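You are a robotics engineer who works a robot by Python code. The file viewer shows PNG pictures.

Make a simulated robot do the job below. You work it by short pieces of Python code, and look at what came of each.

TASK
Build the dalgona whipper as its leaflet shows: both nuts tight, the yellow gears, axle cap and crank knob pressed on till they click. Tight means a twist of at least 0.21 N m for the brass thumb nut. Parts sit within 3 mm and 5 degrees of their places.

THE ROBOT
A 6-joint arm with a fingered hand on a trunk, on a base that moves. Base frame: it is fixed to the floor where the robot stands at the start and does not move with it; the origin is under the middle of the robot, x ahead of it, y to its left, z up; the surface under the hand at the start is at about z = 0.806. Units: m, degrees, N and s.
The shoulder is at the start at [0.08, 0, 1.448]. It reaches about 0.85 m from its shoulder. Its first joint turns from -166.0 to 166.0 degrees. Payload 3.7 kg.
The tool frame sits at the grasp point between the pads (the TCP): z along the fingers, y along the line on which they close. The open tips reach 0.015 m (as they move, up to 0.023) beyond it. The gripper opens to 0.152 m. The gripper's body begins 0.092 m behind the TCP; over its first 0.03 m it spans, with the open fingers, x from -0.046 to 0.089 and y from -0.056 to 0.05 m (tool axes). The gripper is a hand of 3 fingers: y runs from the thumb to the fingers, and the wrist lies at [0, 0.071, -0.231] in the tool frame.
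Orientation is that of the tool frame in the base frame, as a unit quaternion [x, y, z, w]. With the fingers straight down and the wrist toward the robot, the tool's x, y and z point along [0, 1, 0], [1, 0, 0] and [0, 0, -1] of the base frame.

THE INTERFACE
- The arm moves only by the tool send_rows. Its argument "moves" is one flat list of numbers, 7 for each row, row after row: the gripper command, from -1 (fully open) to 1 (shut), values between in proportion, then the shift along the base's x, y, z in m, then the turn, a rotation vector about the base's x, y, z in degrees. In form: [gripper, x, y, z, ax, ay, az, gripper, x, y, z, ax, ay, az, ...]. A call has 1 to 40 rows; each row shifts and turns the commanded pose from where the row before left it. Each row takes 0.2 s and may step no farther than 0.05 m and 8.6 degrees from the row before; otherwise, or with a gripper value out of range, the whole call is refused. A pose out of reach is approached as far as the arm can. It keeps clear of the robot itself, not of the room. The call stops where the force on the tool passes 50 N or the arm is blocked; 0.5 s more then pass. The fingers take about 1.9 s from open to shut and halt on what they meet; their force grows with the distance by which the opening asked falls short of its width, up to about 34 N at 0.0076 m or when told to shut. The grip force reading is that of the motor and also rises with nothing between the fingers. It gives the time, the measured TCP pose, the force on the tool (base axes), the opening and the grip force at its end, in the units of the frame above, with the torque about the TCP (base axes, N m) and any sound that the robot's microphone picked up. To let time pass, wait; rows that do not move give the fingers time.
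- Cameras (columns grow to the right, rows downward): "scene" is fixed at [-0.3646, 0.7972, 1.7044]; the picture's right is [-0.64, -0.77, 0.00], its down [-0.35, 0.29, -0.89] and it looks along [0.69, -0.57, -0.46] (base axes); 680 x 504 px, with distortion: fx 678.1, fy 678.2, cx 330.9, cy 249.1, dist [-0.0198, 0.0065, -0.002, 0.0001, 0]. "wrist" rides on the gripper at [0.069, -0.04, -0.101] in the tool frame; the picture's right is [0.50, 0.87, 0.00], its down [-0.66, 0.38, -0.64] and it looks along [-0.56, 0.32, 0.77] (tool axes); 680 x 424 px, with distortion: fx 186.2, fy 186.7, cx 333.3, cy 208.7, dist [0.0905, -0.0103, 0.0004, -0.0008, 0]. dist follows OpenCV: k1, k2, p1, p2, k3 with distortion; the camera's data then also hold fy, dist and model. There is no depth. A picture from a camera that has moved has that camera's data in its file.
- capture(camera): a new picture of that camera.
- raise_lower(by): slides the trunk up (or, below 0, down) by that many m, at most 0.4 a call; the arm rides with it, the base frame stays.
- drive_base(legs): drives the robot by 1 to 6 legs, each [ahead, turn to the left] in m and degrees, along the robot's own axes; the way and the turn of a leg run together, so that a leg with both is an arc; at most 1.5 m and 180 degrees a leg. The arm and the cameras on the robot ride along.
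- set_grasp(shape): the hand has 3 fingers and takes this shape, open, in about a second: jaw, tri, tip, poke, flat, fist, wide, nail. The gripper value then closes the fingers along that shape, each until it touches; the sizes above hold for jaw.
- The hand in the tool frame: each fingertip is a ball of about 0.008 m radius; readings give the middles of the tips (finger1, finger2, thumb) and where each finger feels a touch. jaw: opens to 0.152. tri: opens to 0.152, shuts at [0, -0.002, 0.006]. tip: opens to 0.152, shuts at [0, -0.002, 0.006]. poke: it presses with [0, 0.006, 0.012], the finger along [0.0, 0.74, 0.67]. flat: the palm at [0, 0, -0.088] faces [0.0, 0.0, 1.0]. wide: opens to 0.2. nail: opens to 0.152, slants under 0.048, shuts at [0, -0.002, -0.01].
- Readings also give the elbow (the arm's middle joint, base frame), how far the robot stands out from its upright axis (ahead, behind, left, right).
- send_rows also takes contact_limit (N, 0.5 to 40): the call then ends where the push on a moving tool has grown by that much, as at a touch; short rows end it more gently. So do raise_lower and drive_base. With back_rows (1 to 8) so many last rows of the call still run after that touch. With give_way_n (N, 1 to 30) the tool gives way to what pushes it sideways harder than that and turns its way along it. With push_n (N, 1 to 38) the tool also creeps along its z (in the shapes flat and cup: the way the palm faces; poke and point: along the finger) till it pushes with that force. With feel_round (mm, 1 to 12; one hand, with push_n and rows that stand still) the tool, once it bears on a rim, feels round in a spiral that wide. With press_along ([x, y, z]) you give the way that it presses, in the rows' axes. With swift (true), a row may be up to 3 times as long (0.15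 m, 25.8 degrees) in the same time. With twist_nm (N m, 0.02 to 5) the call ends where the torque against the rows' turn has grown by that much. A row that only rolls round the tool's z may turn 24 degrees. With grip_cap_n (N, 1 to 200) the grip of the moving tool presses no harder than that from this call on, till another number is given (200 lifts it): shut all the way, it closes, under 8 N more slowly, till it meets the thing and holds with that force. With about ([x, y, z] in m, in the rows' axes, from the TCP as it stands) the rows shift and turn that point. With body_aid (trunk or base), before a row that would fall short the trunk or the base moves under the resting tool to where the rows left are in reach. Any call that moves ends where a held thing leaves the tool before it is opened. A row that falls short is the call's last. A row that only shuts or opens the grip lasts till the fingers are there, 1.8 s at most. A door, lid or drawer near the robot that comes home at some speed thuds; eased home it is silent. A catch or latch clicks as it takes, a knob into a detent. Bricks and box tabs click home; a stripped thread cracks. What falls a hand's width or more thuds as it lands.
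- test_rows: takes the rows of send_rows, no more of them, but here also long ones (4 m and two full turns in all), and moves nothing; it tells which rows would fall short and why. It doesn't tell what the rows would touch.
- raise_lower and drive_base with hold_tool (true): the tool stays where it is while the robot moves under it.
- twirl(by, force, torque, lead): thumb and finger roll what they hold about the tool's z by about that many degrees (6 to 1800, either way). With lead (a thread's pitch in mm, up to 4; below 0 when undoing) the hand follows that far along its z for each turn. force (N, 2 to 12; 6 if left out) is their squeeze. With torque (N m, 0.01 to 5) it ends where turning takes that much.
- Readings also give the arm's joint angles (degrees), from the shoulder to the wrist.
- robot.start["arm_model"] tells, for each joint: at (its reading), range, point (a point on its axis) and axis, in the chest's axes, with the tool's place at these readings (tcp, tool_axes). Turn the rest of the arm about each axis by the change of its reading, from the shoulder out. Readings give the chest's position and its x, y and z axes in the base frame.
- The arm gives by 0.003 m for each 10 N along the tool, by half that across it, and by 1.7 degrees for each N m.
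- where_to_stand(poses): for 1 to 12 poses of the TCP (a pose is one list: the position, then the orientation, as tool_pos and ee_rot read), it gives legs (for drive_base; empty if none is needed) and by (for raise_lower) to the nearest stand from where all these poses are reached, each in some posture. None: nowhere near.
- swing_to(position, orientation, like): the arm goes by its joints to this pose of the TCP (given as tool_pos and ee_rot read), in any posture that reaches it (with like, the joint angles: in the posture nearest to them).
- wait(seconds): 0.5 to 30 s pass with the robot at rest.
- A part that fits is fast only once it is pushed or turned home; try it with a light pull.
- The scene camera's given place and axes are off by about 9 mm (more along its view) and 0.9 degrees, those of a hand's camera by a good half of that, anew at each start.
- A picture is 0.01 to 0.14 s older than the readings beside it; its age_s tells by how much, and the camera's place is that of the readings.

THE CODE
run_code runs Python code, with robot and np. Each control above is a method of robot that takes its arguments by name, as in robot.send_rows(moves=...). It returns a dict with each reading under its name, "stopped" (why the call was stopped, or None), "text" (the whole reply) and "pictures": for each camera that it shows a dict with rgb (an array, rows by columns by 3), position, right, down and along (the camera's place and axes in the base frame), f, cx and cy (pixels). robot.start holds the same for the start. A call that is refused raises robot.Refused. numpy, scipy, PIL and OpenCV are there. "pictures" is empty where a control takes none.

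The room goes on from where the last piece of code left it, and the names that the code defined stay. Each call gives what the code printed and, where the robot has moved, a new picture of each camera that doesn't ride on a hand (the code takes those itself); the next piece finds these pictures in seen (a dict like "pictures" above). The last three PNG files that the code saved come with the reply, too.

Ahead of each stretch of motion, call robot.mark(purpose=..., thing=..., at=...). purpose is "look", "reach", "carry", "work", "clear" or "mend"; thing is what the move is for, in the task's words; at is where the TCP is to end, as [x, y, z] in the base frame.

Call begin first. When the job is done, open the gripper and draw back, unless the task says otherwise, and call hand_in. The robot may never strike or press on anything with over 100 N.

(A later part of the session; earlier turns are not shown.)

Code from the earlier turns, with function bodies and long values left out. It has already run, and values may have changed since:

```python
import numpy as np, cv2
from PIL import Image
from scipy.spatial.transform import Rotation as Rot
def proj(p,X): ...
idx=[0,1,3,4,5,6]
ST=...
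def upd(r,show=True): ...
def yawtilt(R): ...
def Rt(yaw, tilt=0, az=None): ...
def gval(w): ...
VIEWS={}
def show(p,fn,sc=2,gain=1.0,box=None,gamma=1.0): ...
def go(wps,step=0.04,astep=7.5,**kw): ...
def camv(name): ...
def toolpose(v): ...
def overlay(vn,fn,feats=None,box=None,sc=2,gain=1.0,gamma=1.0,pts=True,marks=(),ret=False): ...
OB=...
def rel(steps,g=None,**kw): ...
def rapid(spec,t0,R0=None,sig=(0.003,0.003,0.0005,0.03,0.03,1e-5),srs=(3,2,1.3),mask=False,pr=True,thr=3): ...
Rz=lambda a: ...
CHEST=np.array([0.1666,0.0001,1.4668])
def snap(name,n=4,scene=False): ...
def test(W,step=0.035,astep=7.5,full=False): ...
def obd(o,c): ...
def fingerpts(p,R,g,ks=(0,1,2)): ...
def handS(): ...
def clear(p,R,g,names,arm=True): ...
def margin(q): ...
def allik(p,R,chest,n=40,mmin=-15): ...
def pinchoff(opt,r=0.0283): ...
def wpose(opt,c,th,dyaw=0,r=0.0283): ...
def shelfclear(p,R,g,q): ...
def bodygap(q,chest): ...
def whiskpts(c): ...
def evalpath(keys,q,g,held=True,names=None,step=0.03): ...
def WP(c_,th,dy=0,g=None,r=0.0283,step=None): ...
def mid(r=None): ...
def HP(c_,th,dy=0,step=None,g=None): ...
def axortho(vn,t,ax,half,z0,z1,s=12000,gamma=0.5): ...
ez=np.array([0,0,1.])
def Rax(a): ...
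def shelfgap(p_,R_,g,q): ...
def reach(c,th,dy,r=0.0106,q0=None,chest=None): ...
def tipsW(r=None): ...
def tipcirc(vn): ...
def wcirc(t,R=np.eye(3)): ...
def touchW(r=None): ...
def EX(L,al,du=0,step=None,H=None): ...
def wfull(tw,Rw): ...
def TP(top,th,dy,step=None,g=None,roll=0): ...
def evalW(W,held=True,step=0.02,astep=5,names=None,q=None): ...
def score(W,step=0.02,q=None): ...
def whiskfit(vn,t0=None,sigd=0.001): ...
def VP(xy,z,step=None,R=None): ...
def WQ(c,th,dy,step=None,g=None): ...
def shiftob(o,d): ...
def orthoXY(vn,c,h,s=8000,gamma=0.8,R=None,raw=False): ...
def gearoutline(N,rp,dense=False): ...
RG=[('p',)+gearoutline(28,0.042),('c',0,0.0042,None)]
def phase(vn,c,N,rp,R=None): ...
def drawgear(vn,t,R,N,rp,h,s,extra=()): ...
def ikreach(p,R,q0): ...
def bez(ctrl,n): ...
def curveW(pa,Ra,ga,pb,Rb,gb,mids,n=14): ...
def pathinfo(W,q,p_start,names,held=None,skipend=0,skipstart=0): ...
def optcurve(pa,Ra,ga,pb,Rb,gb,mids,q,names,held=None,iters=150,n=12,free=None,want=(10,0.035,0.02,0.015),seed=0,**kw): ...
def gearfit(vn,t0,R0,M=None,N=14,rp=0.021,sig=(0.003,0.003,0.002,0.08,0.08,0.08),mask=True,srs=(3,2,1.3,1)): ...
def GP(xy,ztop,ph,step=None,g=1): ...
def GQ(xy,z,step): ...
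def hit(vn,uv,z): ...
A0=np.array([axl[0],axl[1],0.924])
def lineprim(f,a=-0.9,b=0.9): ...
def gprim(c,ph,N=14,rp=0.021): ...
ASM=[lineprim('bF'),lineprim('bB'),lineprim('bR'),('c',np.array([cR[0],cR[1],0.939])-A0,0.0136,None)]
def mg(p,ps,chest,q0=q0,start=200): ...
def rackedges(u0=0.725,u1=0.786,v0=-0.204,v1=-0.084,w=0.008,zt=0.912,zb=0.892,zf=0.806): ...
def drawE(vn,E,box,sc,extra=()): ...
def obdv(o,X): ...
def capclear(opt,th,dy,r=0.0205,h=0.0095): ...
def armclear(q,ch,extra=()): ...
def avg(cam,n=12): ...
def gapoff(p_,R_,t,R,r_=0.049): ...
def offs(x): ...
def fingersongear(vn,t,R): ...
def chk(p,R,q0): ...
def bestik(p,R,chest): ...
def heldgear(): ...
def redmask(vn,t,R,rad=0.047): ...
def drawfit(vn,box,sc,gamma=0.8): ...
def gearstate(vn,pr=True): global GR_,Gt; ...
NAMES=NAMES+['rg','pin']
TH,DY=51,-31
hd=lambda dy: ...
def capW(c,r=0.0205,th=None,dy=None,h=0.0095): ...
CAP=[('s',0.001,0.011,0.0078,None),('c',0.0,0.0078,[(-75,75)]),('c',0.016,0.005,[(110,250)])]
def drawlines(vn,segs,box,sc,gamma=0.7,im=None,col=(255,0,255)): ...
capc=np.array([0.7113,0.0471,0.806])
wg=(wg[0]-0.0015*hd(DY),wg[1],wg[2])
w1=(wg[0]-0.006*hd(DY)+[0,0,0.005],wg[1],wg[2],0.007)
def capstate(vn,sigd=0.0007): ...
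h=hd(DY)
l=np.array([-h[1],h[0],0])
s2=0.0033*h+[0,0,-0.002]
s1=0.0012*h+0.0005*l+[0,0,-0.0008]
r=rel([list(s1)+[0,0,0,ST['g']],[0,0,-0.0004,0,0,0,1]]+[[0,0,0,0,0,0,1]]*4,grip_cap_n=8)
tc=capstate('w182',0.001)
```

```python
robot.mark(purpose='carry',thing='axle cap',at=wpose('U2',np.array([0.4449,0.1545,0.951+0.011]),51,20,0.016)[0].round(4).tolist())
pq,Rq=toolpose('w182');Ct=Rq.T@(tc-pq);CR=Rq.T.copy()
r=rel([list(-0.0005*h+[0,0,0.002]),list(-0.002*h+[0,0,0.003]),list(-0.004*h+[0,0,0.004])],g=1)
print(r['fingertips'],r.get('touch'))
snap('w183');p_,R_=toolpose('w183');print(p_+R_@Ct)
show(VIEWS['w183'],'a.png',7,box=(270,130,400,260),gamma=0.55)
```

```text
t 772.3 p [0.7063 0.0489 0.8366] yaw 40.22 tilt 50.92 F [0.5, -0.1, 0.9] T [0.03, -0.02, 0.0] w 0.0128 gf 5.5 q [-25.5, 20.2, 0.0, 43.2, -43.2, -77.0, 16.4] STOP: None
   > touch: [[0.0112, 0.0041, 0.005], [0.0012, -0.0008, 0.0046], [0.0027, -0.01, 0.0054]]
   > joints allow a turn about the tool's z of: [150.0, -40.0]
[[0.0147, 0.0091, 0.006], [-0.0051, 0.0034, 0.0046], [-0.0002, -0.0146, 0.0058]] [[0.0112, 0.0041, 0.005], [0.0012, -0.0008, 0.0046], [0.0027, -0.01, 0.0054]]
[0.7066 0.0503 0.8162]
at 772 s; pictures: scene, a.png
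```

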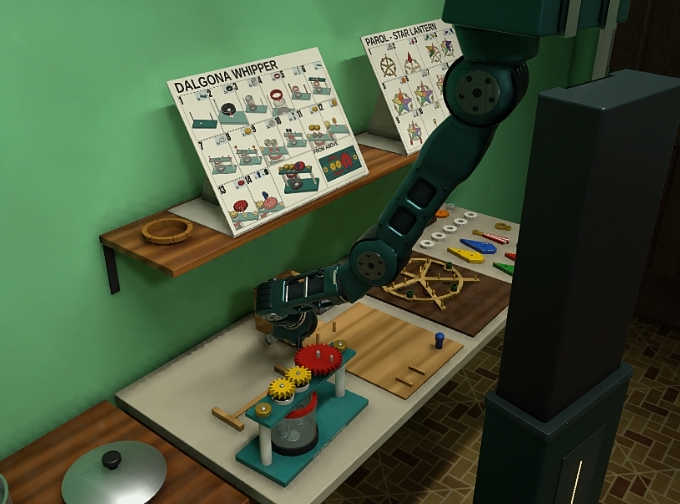

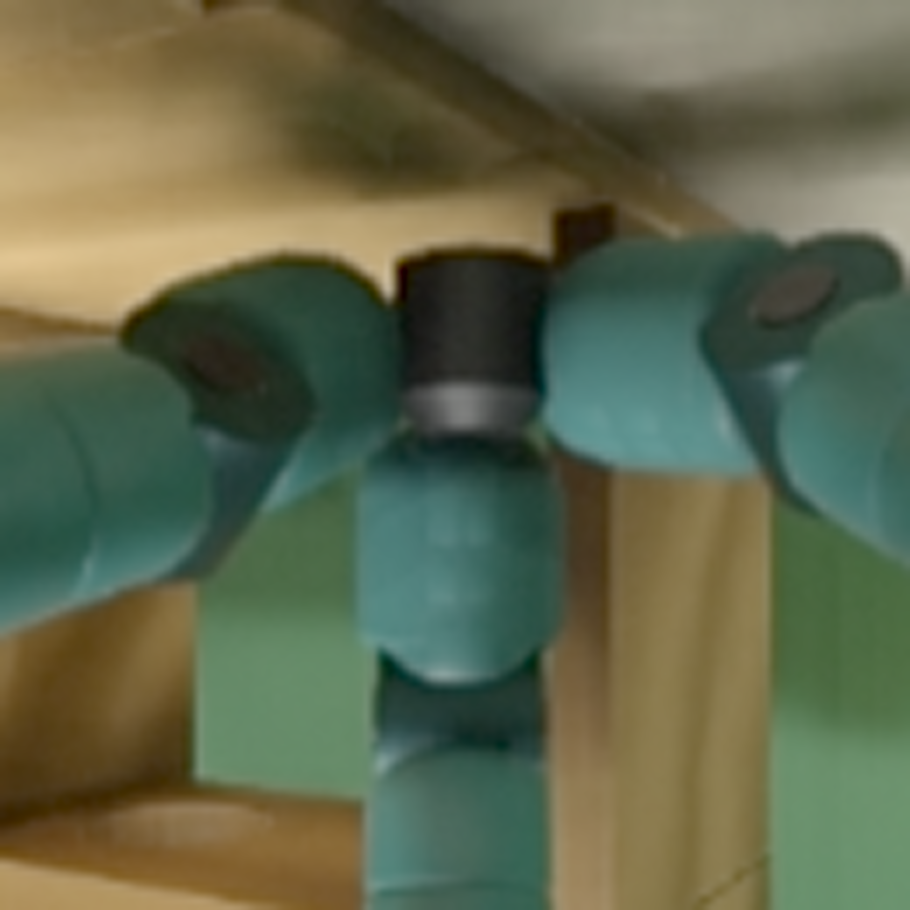

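```python
r=upd(robot.wait(seconds=3));print(r['fingertips'],r.get('touch'))
snap('w184')
def capinhand(vn,sig=(0.001,0.001,0.001,0.05,0.05,1e-5)):
    p_,R_=toolpose(vn)
    M=[('s',0.0005,0.0045,0.0078,None),('c',0.0,0.0078,[(-85,85)]),('c',0.012,0.0078,[(-50,50)]),('c',0.016,0.005,[(-50,50)])]
    t,R=rapid({vn:M},p_+R_@Ct,R_@CR,sig=sig,srs=(2,1.3,1),mask=False)
    print('  in tool',R_.T@(t-p_),R_.T@R[:,2]);return t,R
for v in ('w182','w183','w184'): capinhand(v)
Image.fromarray(np.hstack([overlay(v,None,[],(315,155,360,205),10,gamma=0.5,ret=True,pts=False) for v in ('w182','w183','w184')])).save('a.png')
```

```text
t 775.3 p [0.7066 0.0488 0.8364] yaw 40.10 tilt 50.90 F [0.1, 1.0, -0.5] T [-0.02, -0.02, 0.0] w 0.0127 gf 7.8 q [-25.5, 20.2, 0.0, 43.1, -43.3, -77.0, 16.5] STOP: None
   > mean force: [-0.16, -0.03, 0.03]
   > touch: [[0.0108, 0.0034, 0.0046], [0.0009, -0.0004, 0.0055], [0.0029, -0.0101, 0.0034]]
[[0.0145, 0.0078, 0.0061], [-0.0051, 0.0034, 0.0046], [0.0, -0.0151, 0.0051]] [[0.0108, 0.0034, 0.0046], [0.0009, -0.0004, 0.0055], [0.0029, -0.0101, 0.0034]]
fit [0.7118 0.0477 0.8054] axis [ 0.0769 -0.0193  0.9969] yaw 0.04 sd [ 0.5   0.18  0.15 13.17 22.46  0.01] [('w182', 's', 24, 0.19), ('w182', 'c', 23, 0.56), ('w182', 'c', 14, 0.37), ('w182', 'c', 13, 0.13)]
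  in tool [ 0.0144 -0.0073  0.0132] [-0.7067  0.4216 -0.5681]
fit [0.707  0.0506 0.8162] axis [ 0.035  -0.0244  0.9991] yaw -0.01 sd [ 0.51  0.19  0.16 12.73 21.36  0.01] [('w183', 's', 23, 0.25), ('w183', 'c', 23, 0.43), ('w183', 'c', 14, 0.23), ('w183', 'c', 14, 0.2)]
  in tool [ 0.0143 -0.007   0.0132] [-0.6972  0.3948 -0.5984]
fit [0.7059 0.0506 0.8165] axis [ 0.0607 -0.0387  0.9974] yaw -0.01 sd [ 0.5   0.18  0.14 11.99 20.99  0.01] [('w184', 's', 24, 0.27), ('w184', 'c', 22, 0.46), ('w184', 'c', 13, 0.27), ('w184', 'c', 14, 0.12)]
  in tool [ 0.0146 -0.0072  0.012 ] [-0.7147  0.3989 -0.5745]
at 775 s; pictures: scene, a.png
```

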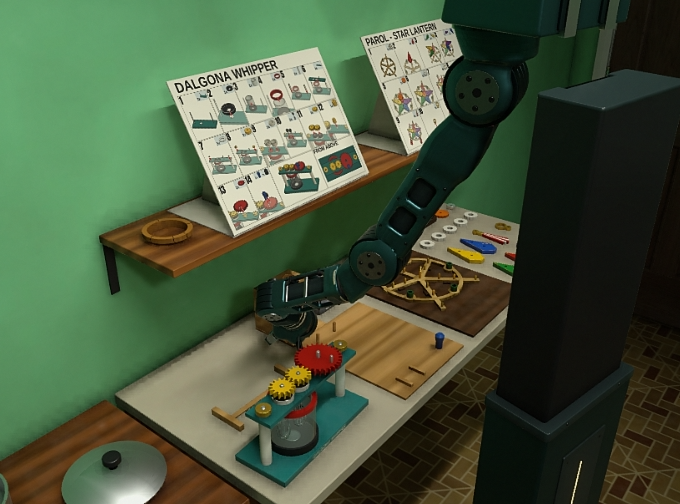

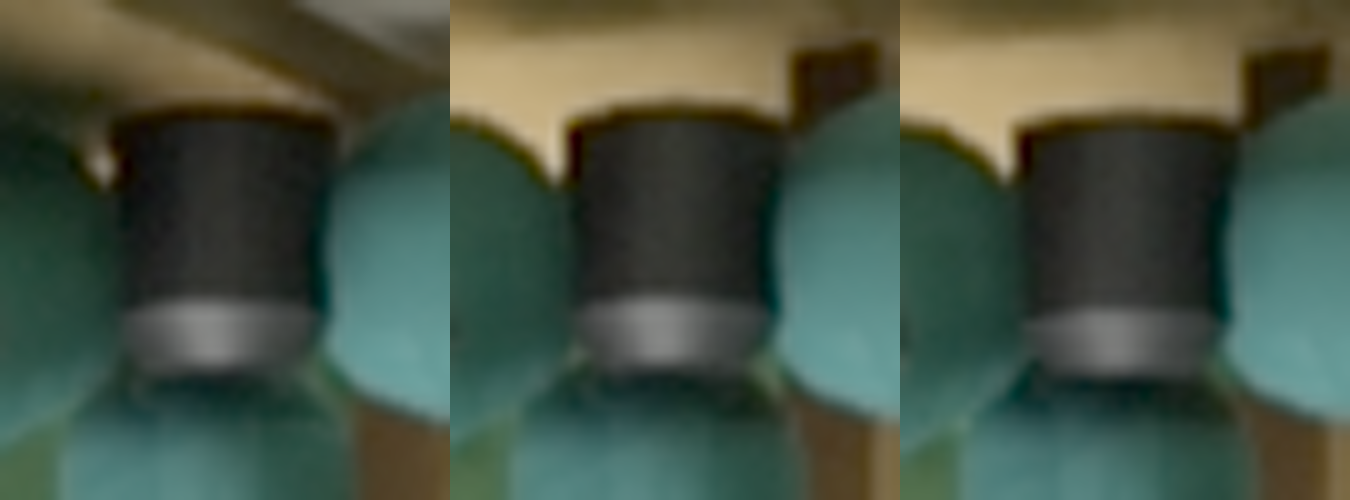

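```python
Ct=np.array([0.0145,-0.0072,0.0123]);cax=np.array([-0.711,0.402,-0.578]);cax/=np.linalg.norm(cax)
def alignR(a,b):
    v=np.cross(a,b);s=np.linalg.norm(v);return Rot.from_rotvec(v/s*np.arctan2(s,a@b)).as_matrix() if s>1e-9 else np.eye(3)
CR=alignR(CR[:,2],cax)@CR
def CP(xy,zb,dy,step=None):
    R=Rz(dy)@Rt(71.35,51,191.35);R=alignR(R@CR[:,2],ez)@R;w=(np.array([xy[0],xy[1],zb])-R@Ct,R,1);return w if step is None else w+(step,)
axl=np.array([0.4449,0.1545])
for dy in (12,16,20,24):
    out=[]
    for zb in (0.972,0.951):
        w=CP(axl,zb,dy);b=bestik(w[0],w[1],CHEST);out.append(b)
    S=fingerpts(w[0],w[1],gval(0.016))+[(w[0]+w[1]@c_,r_) for c_,r_ in handS()];X=np.array([s[0] for s in S]);rr=np.array([s[1] for s in S])
    print(dy,np.round(yawtilt(w[1]),1),out,{n:round(float((obdv(OB[n],X)-rr).min()),4) for n in ('pin','rg','gA','nutR')})
DP=18
wH=CP(axl,0.971,DP)
NAMES=[n for n in NAMES if n!='cap']
NC=NAMES+['rackL','rackTop','blkR','stick']
heldC=[(Ct+CR[:,2]*0.006,0.010)]
pa=ST['p'].copy();Ra=ST['R'].copy()
mids=[list(pa-0.05*h+[0,0,0.06])+[0,0,0,0],[0.58,0.07,1.02,0.4,0,0,0],[0.47,0.14,1.04,0.95,0,0,0]]
mids=optcurve(pa,Ra,1,wH[0],wH[1],1,mids,ST['q'].copy(),NC,held=heldC,iters=200,n=14,skipend=1,skipstart=1,want=(6,0.035,0.02,0.018),free=[1,1,1,1,0.6,0.6,1])
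Wc=curveW(pa,Ra,1,wH[0],wH[1],1,mids,20)
print(pathinfo(Wc,ST['q'].copy(),pa,NC,heldC));print(mids)
q=ST['q'].copy()
for w in Wc:
    q,m=chk(w[0],w[1],q);c=clear(w[0],w[1],gval(0.014),NC);k=min(c,key=c.get);print(w[0],np.round(yawtilt(w[1]),1),m,k,round(c[k],3),q[idx].round(0))
```

```text
12 [83.6 54.7] [(3, 0.07, [-82, -26, 0, 126, -46, -112, 3]), (7, 0.07, [-82, -26, 0, 121, -45, -108, 6])] {'pin': 0.011, 'rg': 0.0027, 'gA': 0.0155, 'nutR': 0.0301}
16 [87.6 54.7] [(8, 0.066, [-81, -28, 0, 127, -46, -107, 0]), (11, 0.066, [-81, -28, 0, 122, -45, -104, 3])] {'pin': 0.0094, 'rg': 0.0027, 'gA': 0.0171, 'nutR': 0.0286}
20 [91.6 54.7] [(13, 0.059, [-79, -30, 0, 128, -46, -102, -3]), (16, 0.06, [-79, -30, 0, 123, -45, -99, 0])] {'pin': 0.0074, 'rg': 0.0027, 'gA': 0.0184, 'nutR': 0.0268}
24 [95.6 54.7] [(18, 0.05, [-77, -33, 0, 129, -46, -97, -7]), (21, 0.051, [-77, -32, 0, 124, -46, -94, -4])] {'pin': 0.0055, 'rg': 0.0027, 'gA': 0.0197, 'nutR': 0.0252}
cost 0.448 {'m': 8.1, 'body': 0.036, 'shelf': 0.034, 'ob': (0.018, 'rg', 4), 'L': 0.371, 'dq': 15.3, 'J': 115} [ -80.  -29.  127.  -46. -105.   -2.] iters 200
{'m': 8.1, 'body': 0.036, 'shelf': 0.034, 'ob': (0.005, 'axle', 19), 'L': 0.372, 'dq': 11.0, 'J': 114, 'q': array([ -80.331 ,  -29.3778,    0.    ,  127.1391,  -45.9389, -104.6649,   -1.6007])}
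[[  0.6883   0.0805   0.9321   0.0124   3.3316   2.0123  -2.0267]
 [  0.5849   0.066    1.047    0.2622   3.7463   1.035   -0.9056]
 [  0.507    0.1298   1.0219   1.0456  -5.5747   0.9926 -12.589 ]]
[0.7015 0.0549 0.8559] [39.8 50.4] (32, 0.204, 0.0592) rackL 0.005 [-26.  17.  54. -41. -83.  12.]
[0.6944 0.0595 0.8754] [40. 50.] (27, 0.188, 0.0431) rackL 0.011 [-27.  14.  64. -40. -88.   8.]
[0.6854 0.0634 0.8945] [40.6 49.8] (23, 0.172, 0.0337) rackTop 0.019 [-28.  11.  72. -40. -92.   4.]
[0.6748 0.0669 0.913 ] [41.7 49.7] (19, 0.157, 0.034) rackL 0.031 [-29.   8.  80. -40. -96.   1.]
[0.6627 0.0702 0.9306] [43.2 49.8] (16, 0.142, 0.0442) br0 0.026 [-30.   5.  88. -40. -99.  -3.]
[0.6496 0.0735 0.9469] [45.2 50. ] (13, 0.128, 0.0609) br0 0.022 [ -32.    2.   95.  -41. -102.   -6.]
[0.6355 0.077  0.9616] [47.5 50.3] (11, 0.113, 0.0734) rg 0.018 [ -33.   -0.  101.  -42. -104.   -8.]
[0.6208 0.0809 0.9747] [50.2 50.6] (10, 0.099, 0.0702) rg 0.019 [ -35.   -3.  106.  -43. -105.  -11.]
[0.6056 0.0852 0.986 ] [53.2 51. ] (9, 0.086, 0.0674) rg 0.025 [ -37.   -6.  111.  -43. -106.  -13.]
[0.5901 0.09   0.9954] [56.5 51.4] (8, 0.073, 0.0663) rg 0.033 [ -40.   -9.  116.  -44. -107.  -15.]
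[0.5745 0.0953 1.0027] [60.1 51.8] (8, 0.062, 0.0695) rg 0.04 [ -42.  -11.  119.  -45. -107.  -16.]
[0.5588 0.1012 1.0081] [63.8 52.2] (8, 0.052, 0.0769) rg 0.046 [ -45.  -14.  123.  -46. -107.  -17.]
[0.5433 0.1075 1.0114] [67.6 52.5] (8, 0.044, 0.0869) rg 0.052 [ -49.  -17.  125.  -46. -107.  -17.]
[0.528  0.1142 1.0129] [71.4 52.7] (9, 0.039, 0.0985) axle 0.047 [ -53.  -19.  127.  -47. -106.  -17.]
[0.513  0.1212 1.0126] [75.2 53. ] (9, 0.036, 0.111) axle 0.042 [ -57.  -21.  128.  -47. -106.  -16.]
[0.4984 0.1283 1.0106] [78.8 53.2] (9, 0.037, 0.124) axle 0.036 [ -61.  -23.  129.  -47. -106.  -14.]
[0.4843 0.1353 1.0072] [82.1 53.4] (9, 0.04, 0.1372) axle 0.029 [ -66.  -25.  129.  -47. -106.  -12.]
[0.4706 0.142  1.0027] [85.1 53.7] (10, 0.045, 0.1504) axle 0.023 [ -71.  -27.  129.  -47. -105.   -9.]
[0.4574 0.1481 0.9973] [87.6 54.1] (10, 0.053, 0.1637) axle 0.017 [ -75.  -28.  128.  -47. -105.   -6.]
[0.4447 0.1534 0.9913] [89.6 54.7] (10, 0.063, 0.1769) axle 0.013 [ -80.  -29.  127.  -46. -105.   -2.]
at 775 s; pictures: none, as the robot has not moved
```

```python
def eased(Wf,p0,n,a=3,b=4):
    Pp=np.array([p0]+[w[0] for w in Wf]);Ls=np.r_[0,np.cumsum(np.linalg.norm(np.diff(Pp,axis=0),axis=1))]
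    vv=np.minimum(1,np.minimum((np.arange(n)+1)/a,(n-np.arange(n))/b));ss=np.cumsum(vv)/vv.sum()*Ls[-1]
    return [Wf[min(len(Wf)-1,max(0,int(np.argmin(np.abs(Ls-s)))-1))] for s in ss]
m2=mids.copy();m2[0,:3]=[0.684,0.072,0.930]
Wc=eased(curveW(pa,Ra,1,wH[0],wH[1],1,m2,200),pa,21)
print(pathinfo(Wc,ST['q'].copy(),pa,NC,heldC,skipend=4,skipstart=3))
print([round(min(clear(w[0],w[1],gval(0.014),['rackL','rackTop','peg1']).values()),4) for w in Wc[:6]])
tt=test(Wc,0.04,8.5);assert 'every row is in reach' in tt
r=go(Wc,0.04,8.5);print(r['fingertips'],r.get('touch'))
snap('w185',scene=True)
show(VIEWS['w185'],'a.png',2,gamma=0.8)
show(VIEWS['Sw185'],'b.png',7,box=(260,290,400,400),gamma=0.8)
```

```text
{'m': 8.3, 'body': 0.036, 'shelf': 0.036, 'ob': (0.0185, 'rg', 8), 'L': 0.371, 'dq': 8.9, 'J': 115, 'q': array([ -80.33  ,  -29.3777,    0.    ,  127.1389,  -45.9388, -104.6641,   -1.6013])}
[np.float64(0.0033), np.float64(0.0059), np.float64(0.0118), np.float64(0.02), np.float64(0.0293), np.float64(0.0436)]
21 rows: every row is in reach
fingertips at the last pose, as now bent (base frame): [[0.437, 0.165, 0.979], [0.451, 0.156, 0.991], [0.451, 0.141, 0.981]]
t 779.9 p [0.4436 0.1519 0.9918] yaw 89.48 tilt 54.66 F [-0.8, 0.3, 0.0] T [0.02, 0.03, -0.01] w 0.0129 gf 8.0 q [-80.1, -29.6, 0.0, 127.3, -45.7, -104.5, -1.7] STOP: None
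   > touch: [[0.0107, 0.0039, 0.0043], [0.001, -0.001, 0.0046], [0.0029, -0.0101, 0.0039]]
   > joints allow a turn about the tool's z of: [60.0, -130.0]
[[0.0136, 0.0079, 0.0055], [-0.0051, 0.0034, 0.0046], [0.0, -0.0151, 0.0051]] [[0.0107, 0.0039, 0.0043], [0.001, -0.001, 0.0046], [0.0029, -0.0101, 0.0039]]
at 780 s; pictures: scene, a.png, b.png
```

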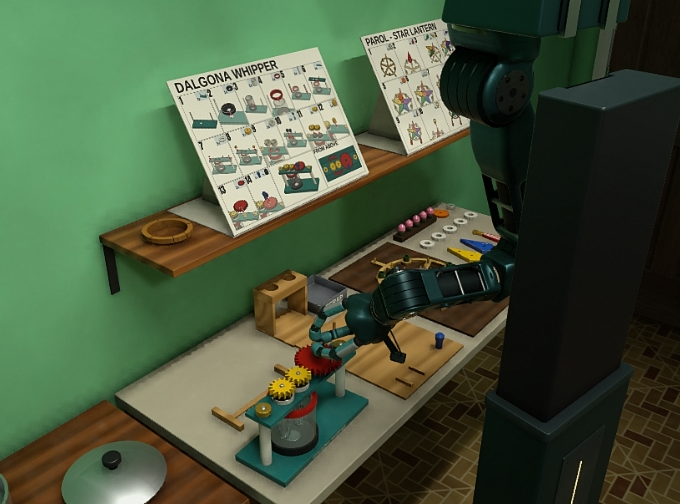

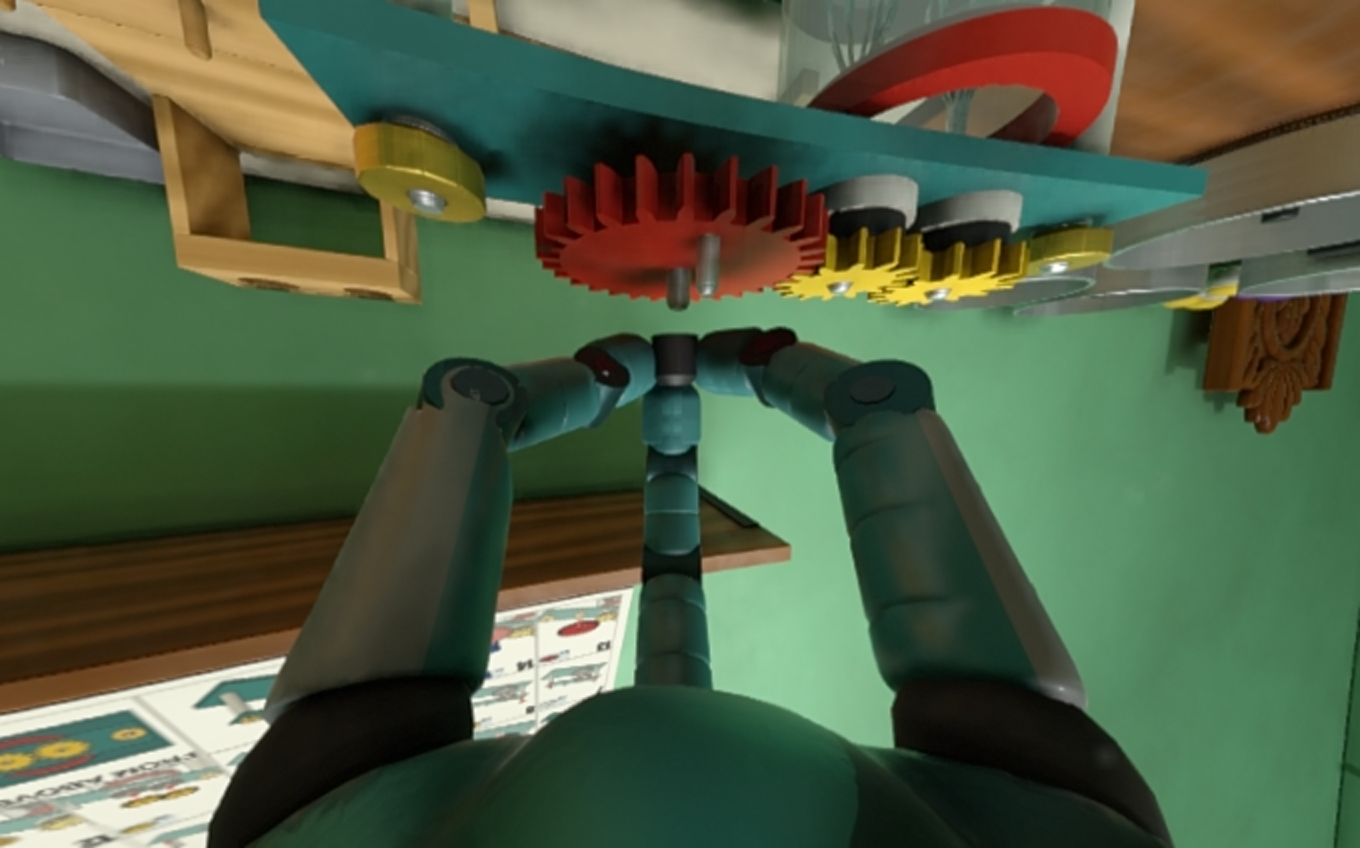

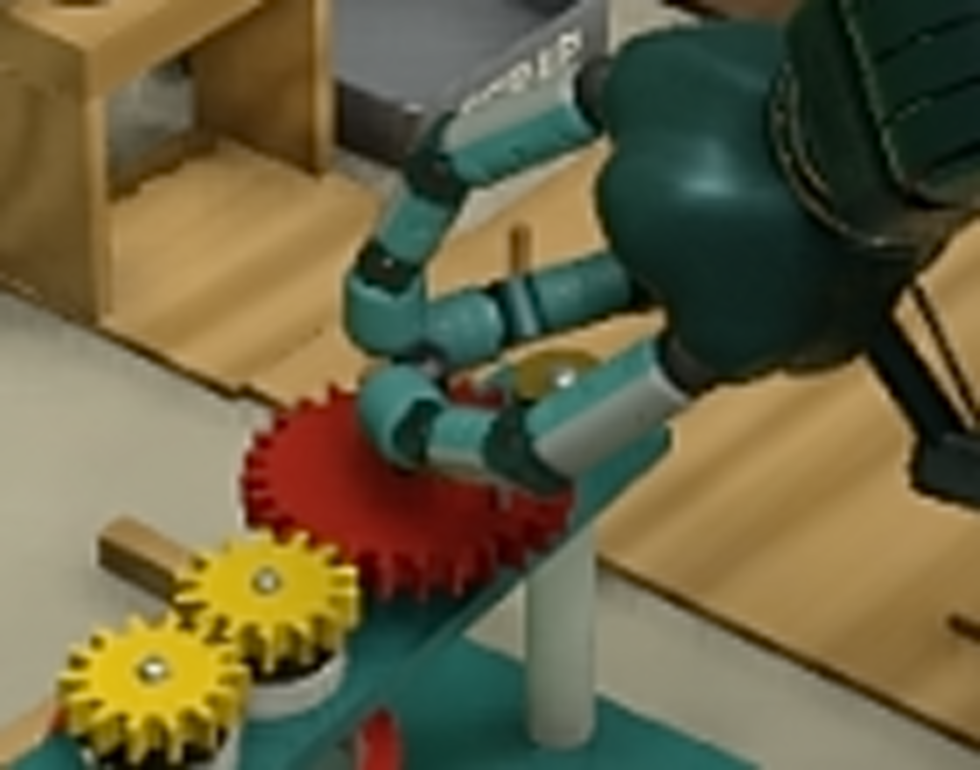

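```python
AX=[('s',0.002,0.009,0.004,None),('s',0.002,0.011,0.003,None,(0.028,0))]
def axstate(vn,draw=None):
    tG,RG_=rapid({vn:RG[:1]+AX},[0.4449,0.1545,0.9497],Rz(196.6),sig=(0.003,0.003,0.002,0.008,0.008,0.03),srs=(3,2,1.3,1),mask=True)
    if draw: im=drawfit(vn,(255,65,435,205),6)
    tb,Rb=rapid({vn:[('l',np.array([-0.0074,-0.0813,0]),np.array([-0.0661,0.1397,0])),('l',np.array([-0.0074,-0.0813,-0.008]),np.array([-0.0661,0.1397,-0.008])),ASM[2],('c',np.array([0.018,-0.0687,0.015]),0.0136,None),('c',np.array([0.4039-0.4449,0.3078-0.1544,0.015]),0.0136,None),('s',0.028,0.035,0.004,None)]},A0,np.eye(3),sig=(0.003,0.003,0.002,0.004,0.004,0.004),srs=(3,2,1.3,1),mask=True)
    tc,Rc=capinhand(vn,sig=(0.0007,0.0007,0.0007,0.04,0.04,1e-5))
    h=hd(DP);l=np.array([-h[1],h[0],0]);p_,R_=toolpose(vn)
    for nm,t in (('gear',tG),('bridge',tb+[0,0,0.026])):
        for nc,c in (('fit',tc),('model',p_+R_@Ct)): d=c-t;print('  cap(%s)-%s fwd %.2f left %.2f up %.2f'%(nc,nm,d@h*1000,d@l*1000,d[2]*1000))
    print('  cap tilt fwd %.1f left %.1f'%(np.degrees(Rc[:,2]@h),np.degrees(Rc[:,2]@l)))
    if draw: Image.fromarray(im).save(draw)
    return tG,tb,tc,Rc
tG,tb,tc,Rc=axstate('w185','a.png')
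show(VIEWS['w185'],'b.png',12,box=(305,120,375,205),gamma=0.5)
```

```text
fit [0.4454 0.155  0.9494] axis [-0.0003  0.005   1.    ] yaw -164.27 sd [0.57 0.35 0.21 2.47 2.82 3.1 ] [('w185', 'p', 181, 0.28), ('w185', 's', 24, 0.34), ('w185', 's', 24, 0.11)]
fit [0.445  0.1547 0.9235] axis [0.0066 0.0009 1.    ] yaw 0.07 sd [0.12 0.05 0.06 0.9  2.48 0.95] [('w185', 'l', 22, 0.08), ('w185', 'l', 21, 0.17), ('w185', 'l', 19, 0.16), ('w185', 'c', 43, 0.48), ('w185', 'c', 39, 0.34), ('w185', 's', 24, 0.17)]
fit [0.4437 0.1528 0.9707] axis [0.0611 0.0631 0.9961] yaw 49.05 sd [ 0.42  0.25  0.1  16.34 19.66  0.01] [('w185', 's', 18, 0.2), ('w185', 'c', 23, 0.58), ('w185', 'c', 9, 0.82), ('w185', 'c', 14, 0.06)]
  in tool [ 0.0147 -0.0074  0.0117] [-0.7353  0.4478 -0.5088]
  cap(fit)-gear fwd -2.59 left -1.09 up 21.26
  cap(model)-gear fwd -1.95 left -1.03 up 21.12
  cap(fit)-bridge fwd -2.10 left -1.00 up 21.17
  cap(model)-bridge fwd -1.47 left -0.93 up 21.02
  cap tilt fwd 4.8 left 1.4
at 780 s; pictures: a.png, b.png
```

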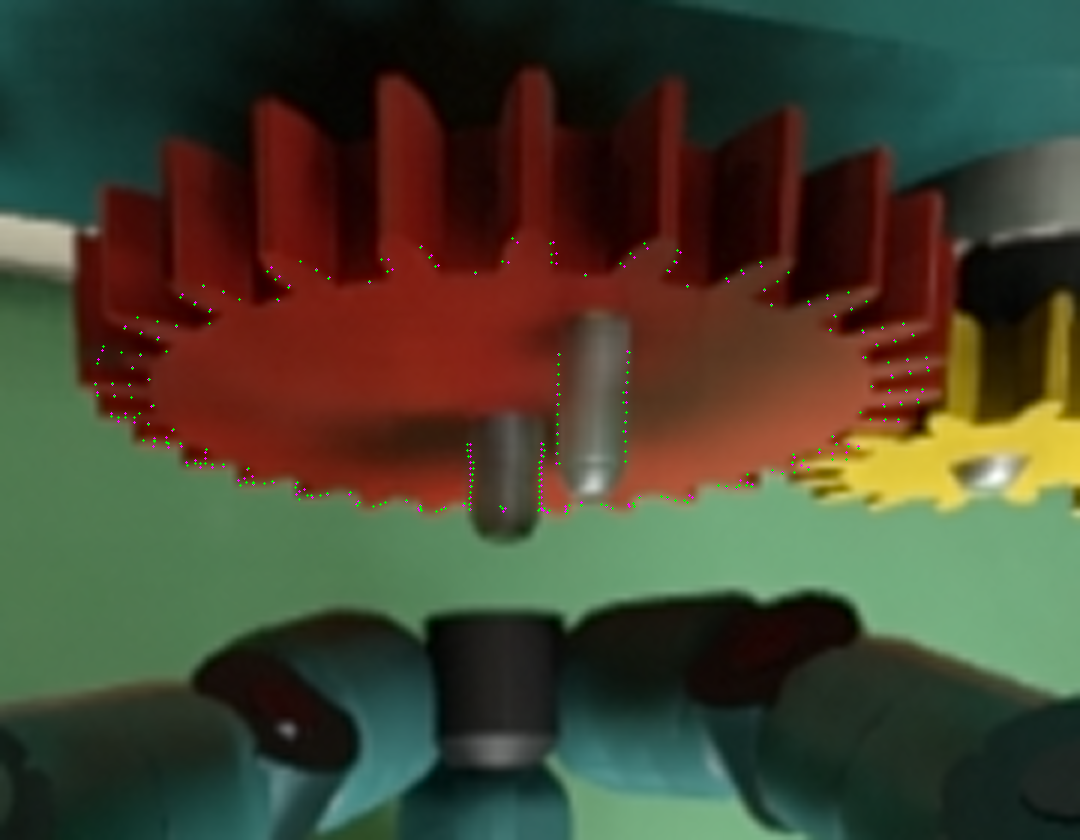

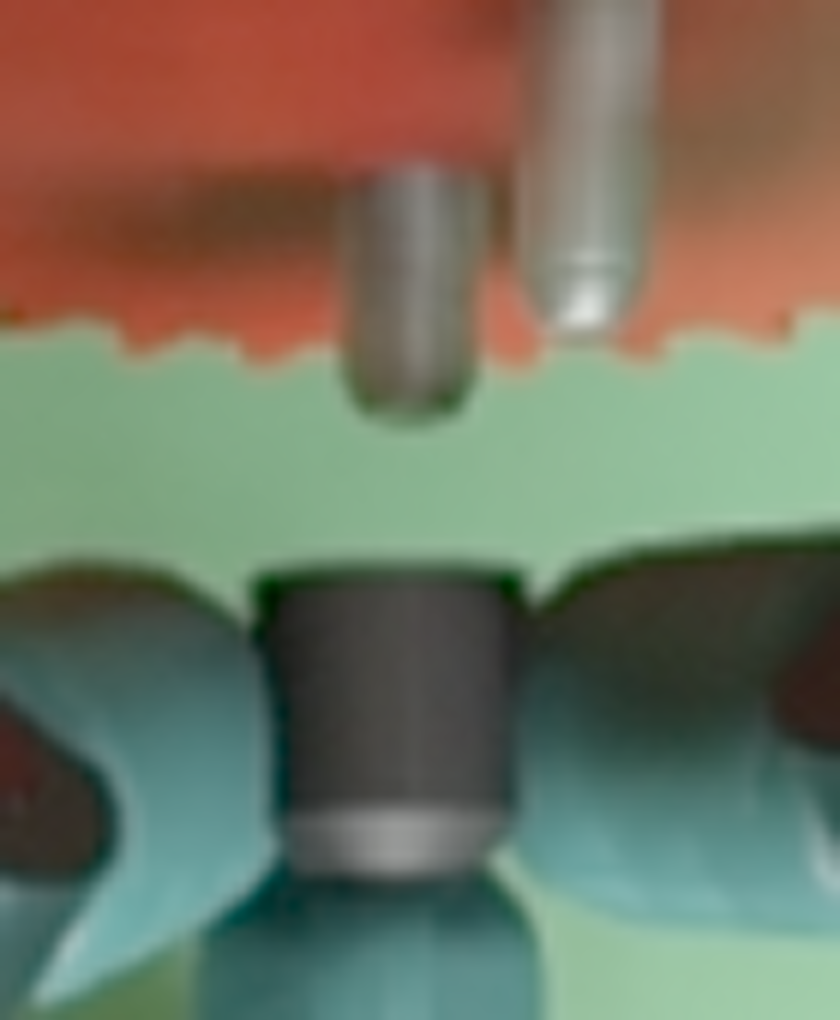

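```python
def rimfit(vn,c,ax,cols=8):
    q=camv(vn);im=VIEWS[vn]['rgb'].astype(float);g=(im/255)**2.2@[0.3,0.6,0.1]
    u0,v0=proj(q,c);us=np.arange(int(round(u0))-cols,int(round(u0))+cols+1);E=[]
    g1=im@[0.3,0.6,0.1]
    for u in us:
        a=int(round(v0))-7;col=g1[a:a+13,u];hi=col[:2].mean();lo=col[-3:].mean();E.append(a-0.5+((col-lo)/(hi-lo)).sum())
    E=np.array(E);out=[]
    hh=q['position']-c;hh-=ax*(hh@ax);hh/=np.linalg.norm(hh);ll=np.cross(ax,hh)
    pe=np.polyfit(us-u0,E,2)
    for tl in (-6,-3,0,3,6):
        R=Rot.from_rotvec(ll*np.radians(-tl)).as_matrix();an=np.radians(np.linspace(-80,80,81))
        P=c+(0.0078*(np.cos(an)[:,None]*hh+np.sin(an)[:,None]*ll))@R.T;uv=proj(q,P);o=np.argsort(uv[:,0]);m=np.interp(us,uv[o,0],uv[o,1]);pm=np.polyfit(us-u0,m,2);out.append((tl,pm[0],pm[1]))
    out=np.array(out);k=np.polyfit(out[:,1],out[:,0],1)
    print(vn,'curv %.4f'%pe[0],'model0 %.4f'%out[2,1],'-> tilt away %.1f'%np.polyval(k,pe[0]),'roll %.1f'%np.degrees(pe[1]-out[2,2]),'res',np.std(E-np.polyval(pe,us-u0)).round(3))
for cols in (6,8):
    for v in ('w179','w180','w181'): rimfit(v,capc,ez,cols-1)
    for v in ('w182','w183','w184','w185'):
        p_,R_=toolpose(v);rimfit(v,p_+R_@Ct,ez,cols)
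Ct0,CR0=Ct.copy(),CR.copy()
p_,R_=toolpose('w181');Ct=R_.T@(capc-p_);CR=R_.T.copy();t,R=capinhand('w181');print(np.degrees(R[:,2]@hd(DY)))
Ct,CR=Ct0,CR0
```

```text
w179 curv 0.0785 model0 0.0168 -> tilt away -63.5 roll 14.9 res 0.205
w180 curv 0.1244 model0 0.0117 -> tilt away -130.3 roll 31.8 res 0.397
w181 curv 0.1776 model0 0.0097 -> tilt away -206.7 roll 51.7 res 0.431
w182 curv 0.1068 model0 0.0093 -> tilt away -118.8 roll 26.3 res 0.604
w183 curv 0.0192 model0 0.0093 -> tilt away -12.2 roll 0.5 res 0.069
w184 curv 0.0144 model0 0.0092 -> tilt away -6.3 roll -0.8 res 0.069
w185 curv 0.0021 model0 0.0062 -> tilt away 5.0 roll -1.1 res 0.038
w179 curv 0.0953 model0 0.0183 -> tilt away -73.3 roll 17.8 res 0.363
w180 curv 0.0767 model0 0.0125 -> tilt away -69.8 roll 31.0 res 0.559
w181 curv 0.1213 model0 0.0102 -> tilt away -129.6 roll 51.2 res 0.613
w182 curv 0.0564 model0 0.0099 -> tilt away -53.1 roll 23.8 res 0.876
w183 curv 0.0189 model0 0.0099 -> tilt away -10.2 roll -0.1 res 0.079
w184 curv 0.0117 model0 0.0099 -> tilt away -2.1 roll -0.7 res 0.073
w185 curv 0.0043 model0 0.0066 -> tilt away 2.7 roll -1.2 res 0.044
fit [0.71   0.048  0.8062] axis [ 0.0664 -0.061   0.9959] yaw 0.12 sd [ 0.52  0.18  0.17 14.08 24.18  0.01] [('w181', 's', 24, 0.15), ('w181', 'c', 23, 0.42), ('w181', 'c', 14, 0.56), ('w181', 'c', 14, 0.66)]
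  in tool [ 0.0155 -0.0081  0.0131] [-0.7304  0.3861 -0.5635]
4.760825837534615
at 780 s; pictures: none, as the robot has not moved
```

```python
h=hd(DP);l=np.array([-h[1],h[0],0]);p_,R_=toolpose('w185')
T=np.array(ST['last']['fingertips']);mid=(T[0]+T[2])/2;d=R_@(Ct-mid);print('cap bottom from tips mid: fwd %.2f left %.2f up %.2f'%(d@h*1000,d@l*1000,d[2]*1000))
s=0.0016*h+0.001*l
r=rel([list(s*0.7+[0,0,-0.004]),list(s*0.3+[0,0,-0.003])],g=1,contact_limit=2)
snap('w186');tG,tb,tc,Rc=axstate('w186')
show(VIEWS['w186'],'b.png',12,box=(305,120,375,205),gamma=0.5)
```

```text
cap bottom from tips mid: fwd 0.80 left 0.68 up -10.96
t 780.8 p [0.4432 0.1545 0.9839] yaw 89.48 tilt 54.66 F [-0.5, 0.7, -0.4] T [0.01, 0.02, -0.01] w 0.0129 gf 8.5 q [-80.3, -29.3, 0.0, 125.8, -45.5, -103.7, -0.7] STOP: None
   > touch: [[0.0116, 0.0044, 0.0038], [0.0006, -0.0001, 0.0045], [0.0022, -0.0098, 0.0039]]
   > joints allow a turn about the tool's z of: [60.0, -130.0]
fit [0.4491 0.1577 0.9488] axis [-0.0005 -0.0082  1.    ] yaw -162.26 sd [0.85 0.51 0.26 2.64 3.08 3.49] [('w186', 'p', 158, 0.43), ('w186', 's', 24, 0.11), ('w186', 's', 18, 0.25)]
fit [0.445  0.1551 0.9238] axis [0.0052 0.0006 1.    ] yaw 0.10 sd [0.12 0.05 0.06 0.87 2.55 1.  ] [('w186', 'l', 21, 0.11), ('w186', 'l', 24, 0.16), ('w186', 'l', 18, 0.12), ('w186', 'c', 44, 0.54), ('w186', 'c', 35, 0.28), ('w186', 's', 23, 0.33)]
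fit [0.4433 0.1549 0.9645] axis [0.0496 0.0686 0.9964] yaw 49.08 sd [ 0.42  0.25  0.1  15.98 19.75  0.01] [('w186', 's', 17, 0.08), ('w186', 'c', 23, 0.58), ('w186', 'c', 10, 0.87), ('w186', 'c', 14, 0.13)]
  in tool [ 0.0147 -0.0073  0.0116] [-0.7266  0.4551 -0.5147]
  cap(fit)-gear fwd -6.43 left 0.47 up 15.75
  cap(model)-gear fwd -5.69 left 0.46 up 15.54
  cap(fit)-bridge fwd -1.60 left 0.67 up 14.75
  cap(model)-bridge fwd -0.86 left 0.66 up 14.54
  cap tilt fwd 4.4 left 2.0
at 781 s; pictures: scene, b.png
```

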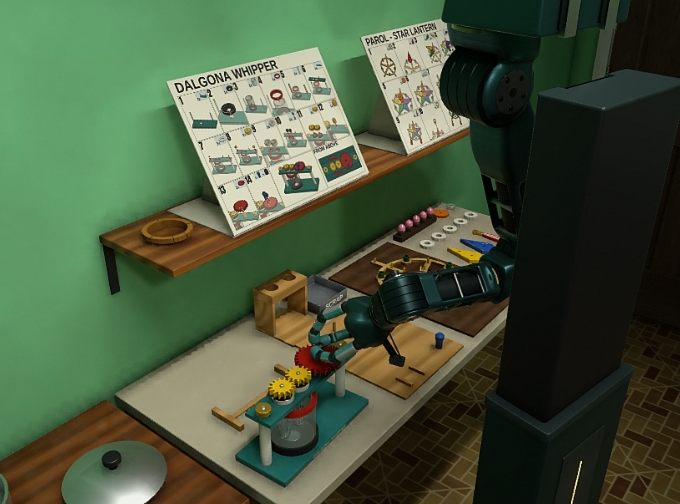

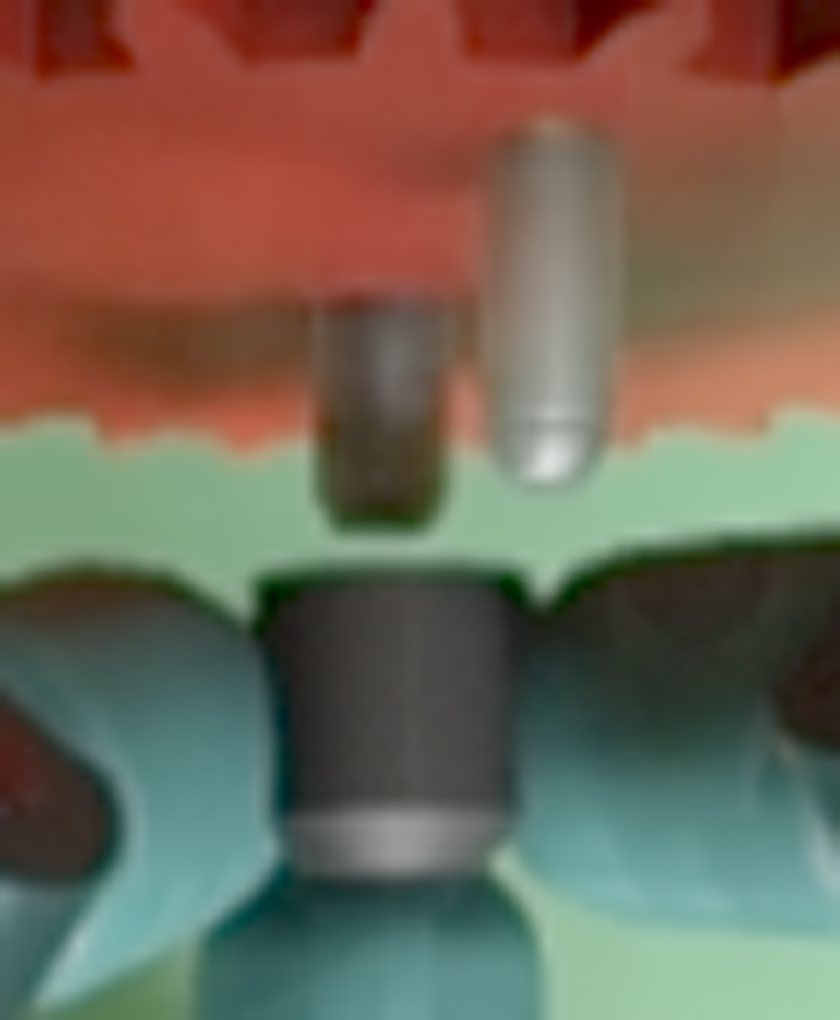

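```python
s=0.0012*h-0.0005*l
r=rel([list(s+[0,0,-0.0005])]+[[0,0,-0.0008]]*5+[[0,0,-0.001]]*9,g=1,contact_limit=2.5)
print(r['fingertips'])
snap('w187');tG,tb,tc,Rc=axstate('w187')
show(VIEWS['w187'],'b.png',12,box=(305,120,375,205),gamma=0.5)
```

```text
t 784.3 p [0.4464 0.1542 0.9716] yaw 89.48 tilt 54.66 F [0.3, 0.3, 2.3] T [0.03, 0.0, 0.03] w 0.0126 gf 8.1 q [-79.2, -29.0, 0.0, 122.8, -45.2, -101.0, 0.5] STOP: stopped in row 15: the force on the tool changed by as much as was asked; the commanded pose now lies on the row's line, as far along as the tool got
   > touch: [[0.0112, 0.0027, 0.0036], [0.0008, 0.0004, 0.0052], [0.0033, -0.009, 0.0036]]
   > joints allow a turn about the tool's z of: [60.0, -130.0]
   > stopped in row 15: the force on the tool changed by as much as was asked; the commanded pose now lies on the row's line, as far along as the tool got
[[0.0136, 0.0079, 0.0055], [-0.0051, 0.0034, 0.0046], [0.0001, -0.0137, 0.005]]
fit [0.4447 0.1561 0.9498] axis [ 0.0048 -0.0041  1.    ] yaw -161.57 sd [0.68 0.42 0.2  3.23 4.31 3.33] [('w187', 'p', 82, 0.25), ('w187', 's', 9, 0.21), ('w187', 's', 10, 0.17)]
fit [0.444  0.1555 0.9244] axis [0.0054 0.0019 1.    ] yaw -0.01 sd [0.21 0.07 0.12 1.87 2.71 2.95] [('w187', 'l', 23, 0.1), ('w187', 'l', 24, 0.32), ('w187', 'l', 18, 0.12), ('w187', 'c', 30, 0.81), ('w187', 's', 7, 0.43)]
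fit [0.4458 0.1554 0.9523] axis [-0.018  -0.0011  0.9998] yaw 49.12 sd [ 0.39  0.24  0.13 16.92 21.06  0.01] [('w187', 's', 24, 0.41), ('w187', 'c', 17, 0.14), ('w187', 'c', 14, 0.08)]
  in tool [ 0.0148 -0.007   0.0107] [-0.6963  0.4061 -0.5919]
  cap(fit)-gear fwd 0.64 left -1.08 up 2.51
  cap(model)-gear fwd 2.01 left -1.39 up 1.76
  cap(fit)-bridge fwd 1.51 left -0.89 up 1.92
  cap(model)-bridge fwd 2.88 left -1.21 up 1.17
  cap tilt fwd -0.9 left 0.5
at 784 s; pictures: scene, b.png
```

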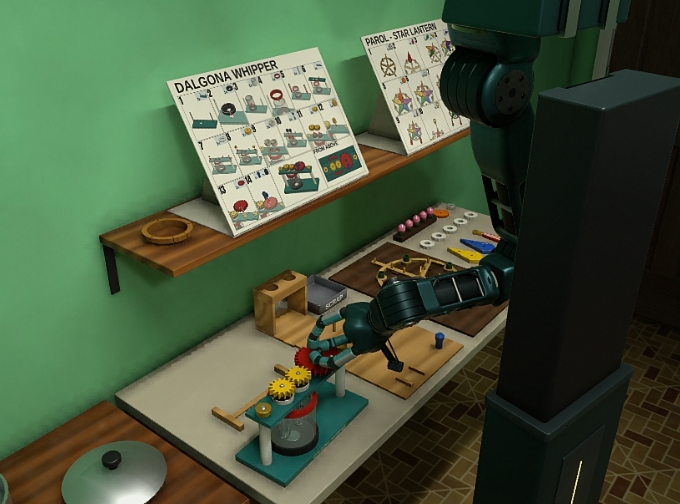

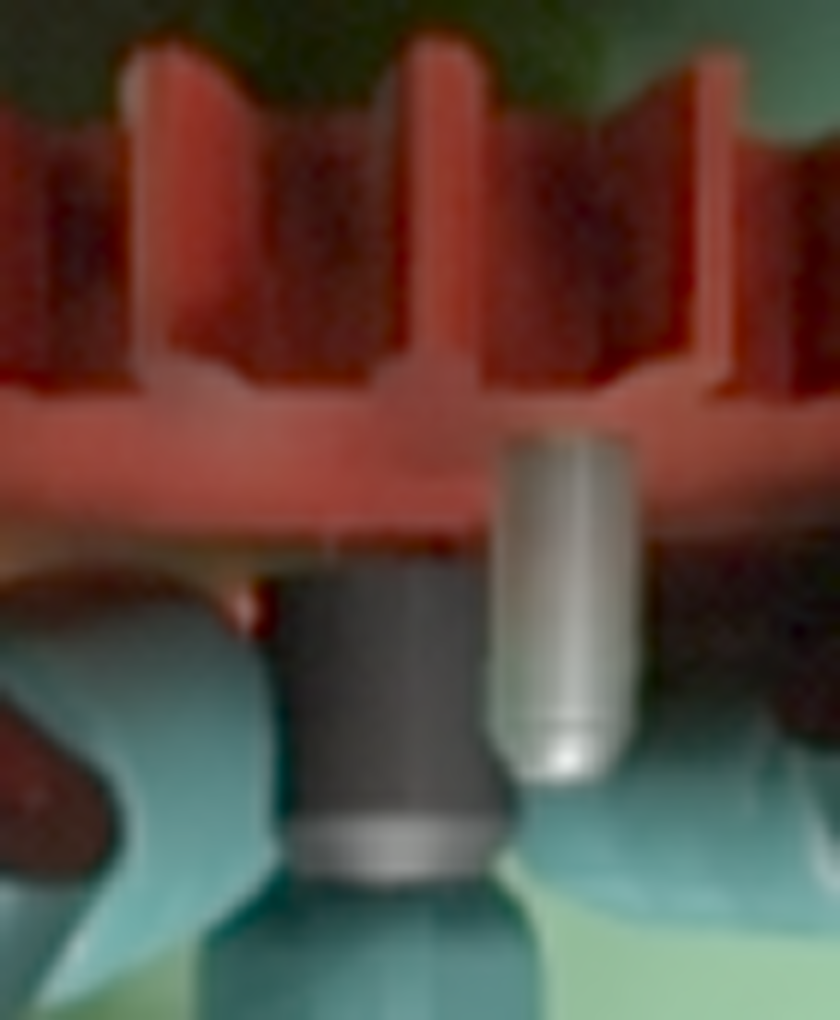

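```python
robot.mark(purpose='work',thing='axle cap',at=(ST['p']-[0,0,0.002]).round(4).tolist())
r=rel([list(-0.0004*h+[0,0,-0.0005])]+[[0,0,-0.0006]]*6,g=1,contact_limit=14,grip_cap_n=15)
print(r['fingertips'])
snap('w188');tG,tb,tc,Rc=axstate('w188')
show(VIEWS['w188'],'b.png',12,box=(305,120,375,205),gamma=0.5)
```

```text
t 786.2 p [0.4464 0.1555 0.9709] yaw 89.48 tilt 54.80 F [3.1, 0.7, 7.4] T [0.02, -0.04, -0.01] w 0.0127 gf 14.4 q [-79.5, -29.0, 0.0, 122.4, -45.3, -100.9, 1.2] STOP: None
   > touch: [[0.0108, 0.0043, 0.0037], [0.0013, 0.0, 0.0037], [0.0024, -0.0092, 0.0036]]
   > joints allow a turn about the tool's z of: [60.0, -130.0]
[[0.0136, 0.0079, 0.0055], [-0.0042, 0.002, 0.0047], [-0.001, -0.0126, 0.0047]]
fit [0.4438 0.1557 0.9498] axis [ 0.0004 -0.0007  1.    ] yaw -162.02 sd [0.62 0.37 0.2  3.49 4.12 3.25] [('w188', 'p', 75, 0.13), ('w188', 's', 5, 0.03), ('w188', 's', 7, 0.12)]
fit [0.4436 0.1555 0.9243] axis [0.0014 0.0031 1.    ] yaw -0.04 sd [0.21 0.07 0.12 1.86 2.82 3.  ] [('w188', 'l', 21, 0.1), ('w188', 'l', 24, 0.13), ('w188', 'l', 16, 0.1), ('w188', 'c', 24, 0.82), ('w188', 's', 5, 0.11)]
fit [0.4453 0.1552 0.9505] axis [ 0.0052 -0.0179  0.9998] yaw 49.01 sd [ 0.42  0.26  0.15 22.12 21.03  0.01] [('w188', 's', 22, 0.14), ('w188', 'c', 20, 0.3), ('w188', 'c', 5, 0.28)]
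  in tool [ 0.0154 -0.0078  0.0107] [-0.7178  0.3878 -0.5783]
  cap(fit)-gear fwd 1.03 left -1.11 up 0.63
  cap(model)-gear fwd 2.95 left -1.01 up 0.61
  cap(fit)-bridge fwd 1.31 left -1.07 up 0.15
  cap(model)-bridge fwd 3.23 left -0.97 up 0.13
  cap tilt fwd -0.2 left -1.0
at 786 s; pictures: scene, b.png
```

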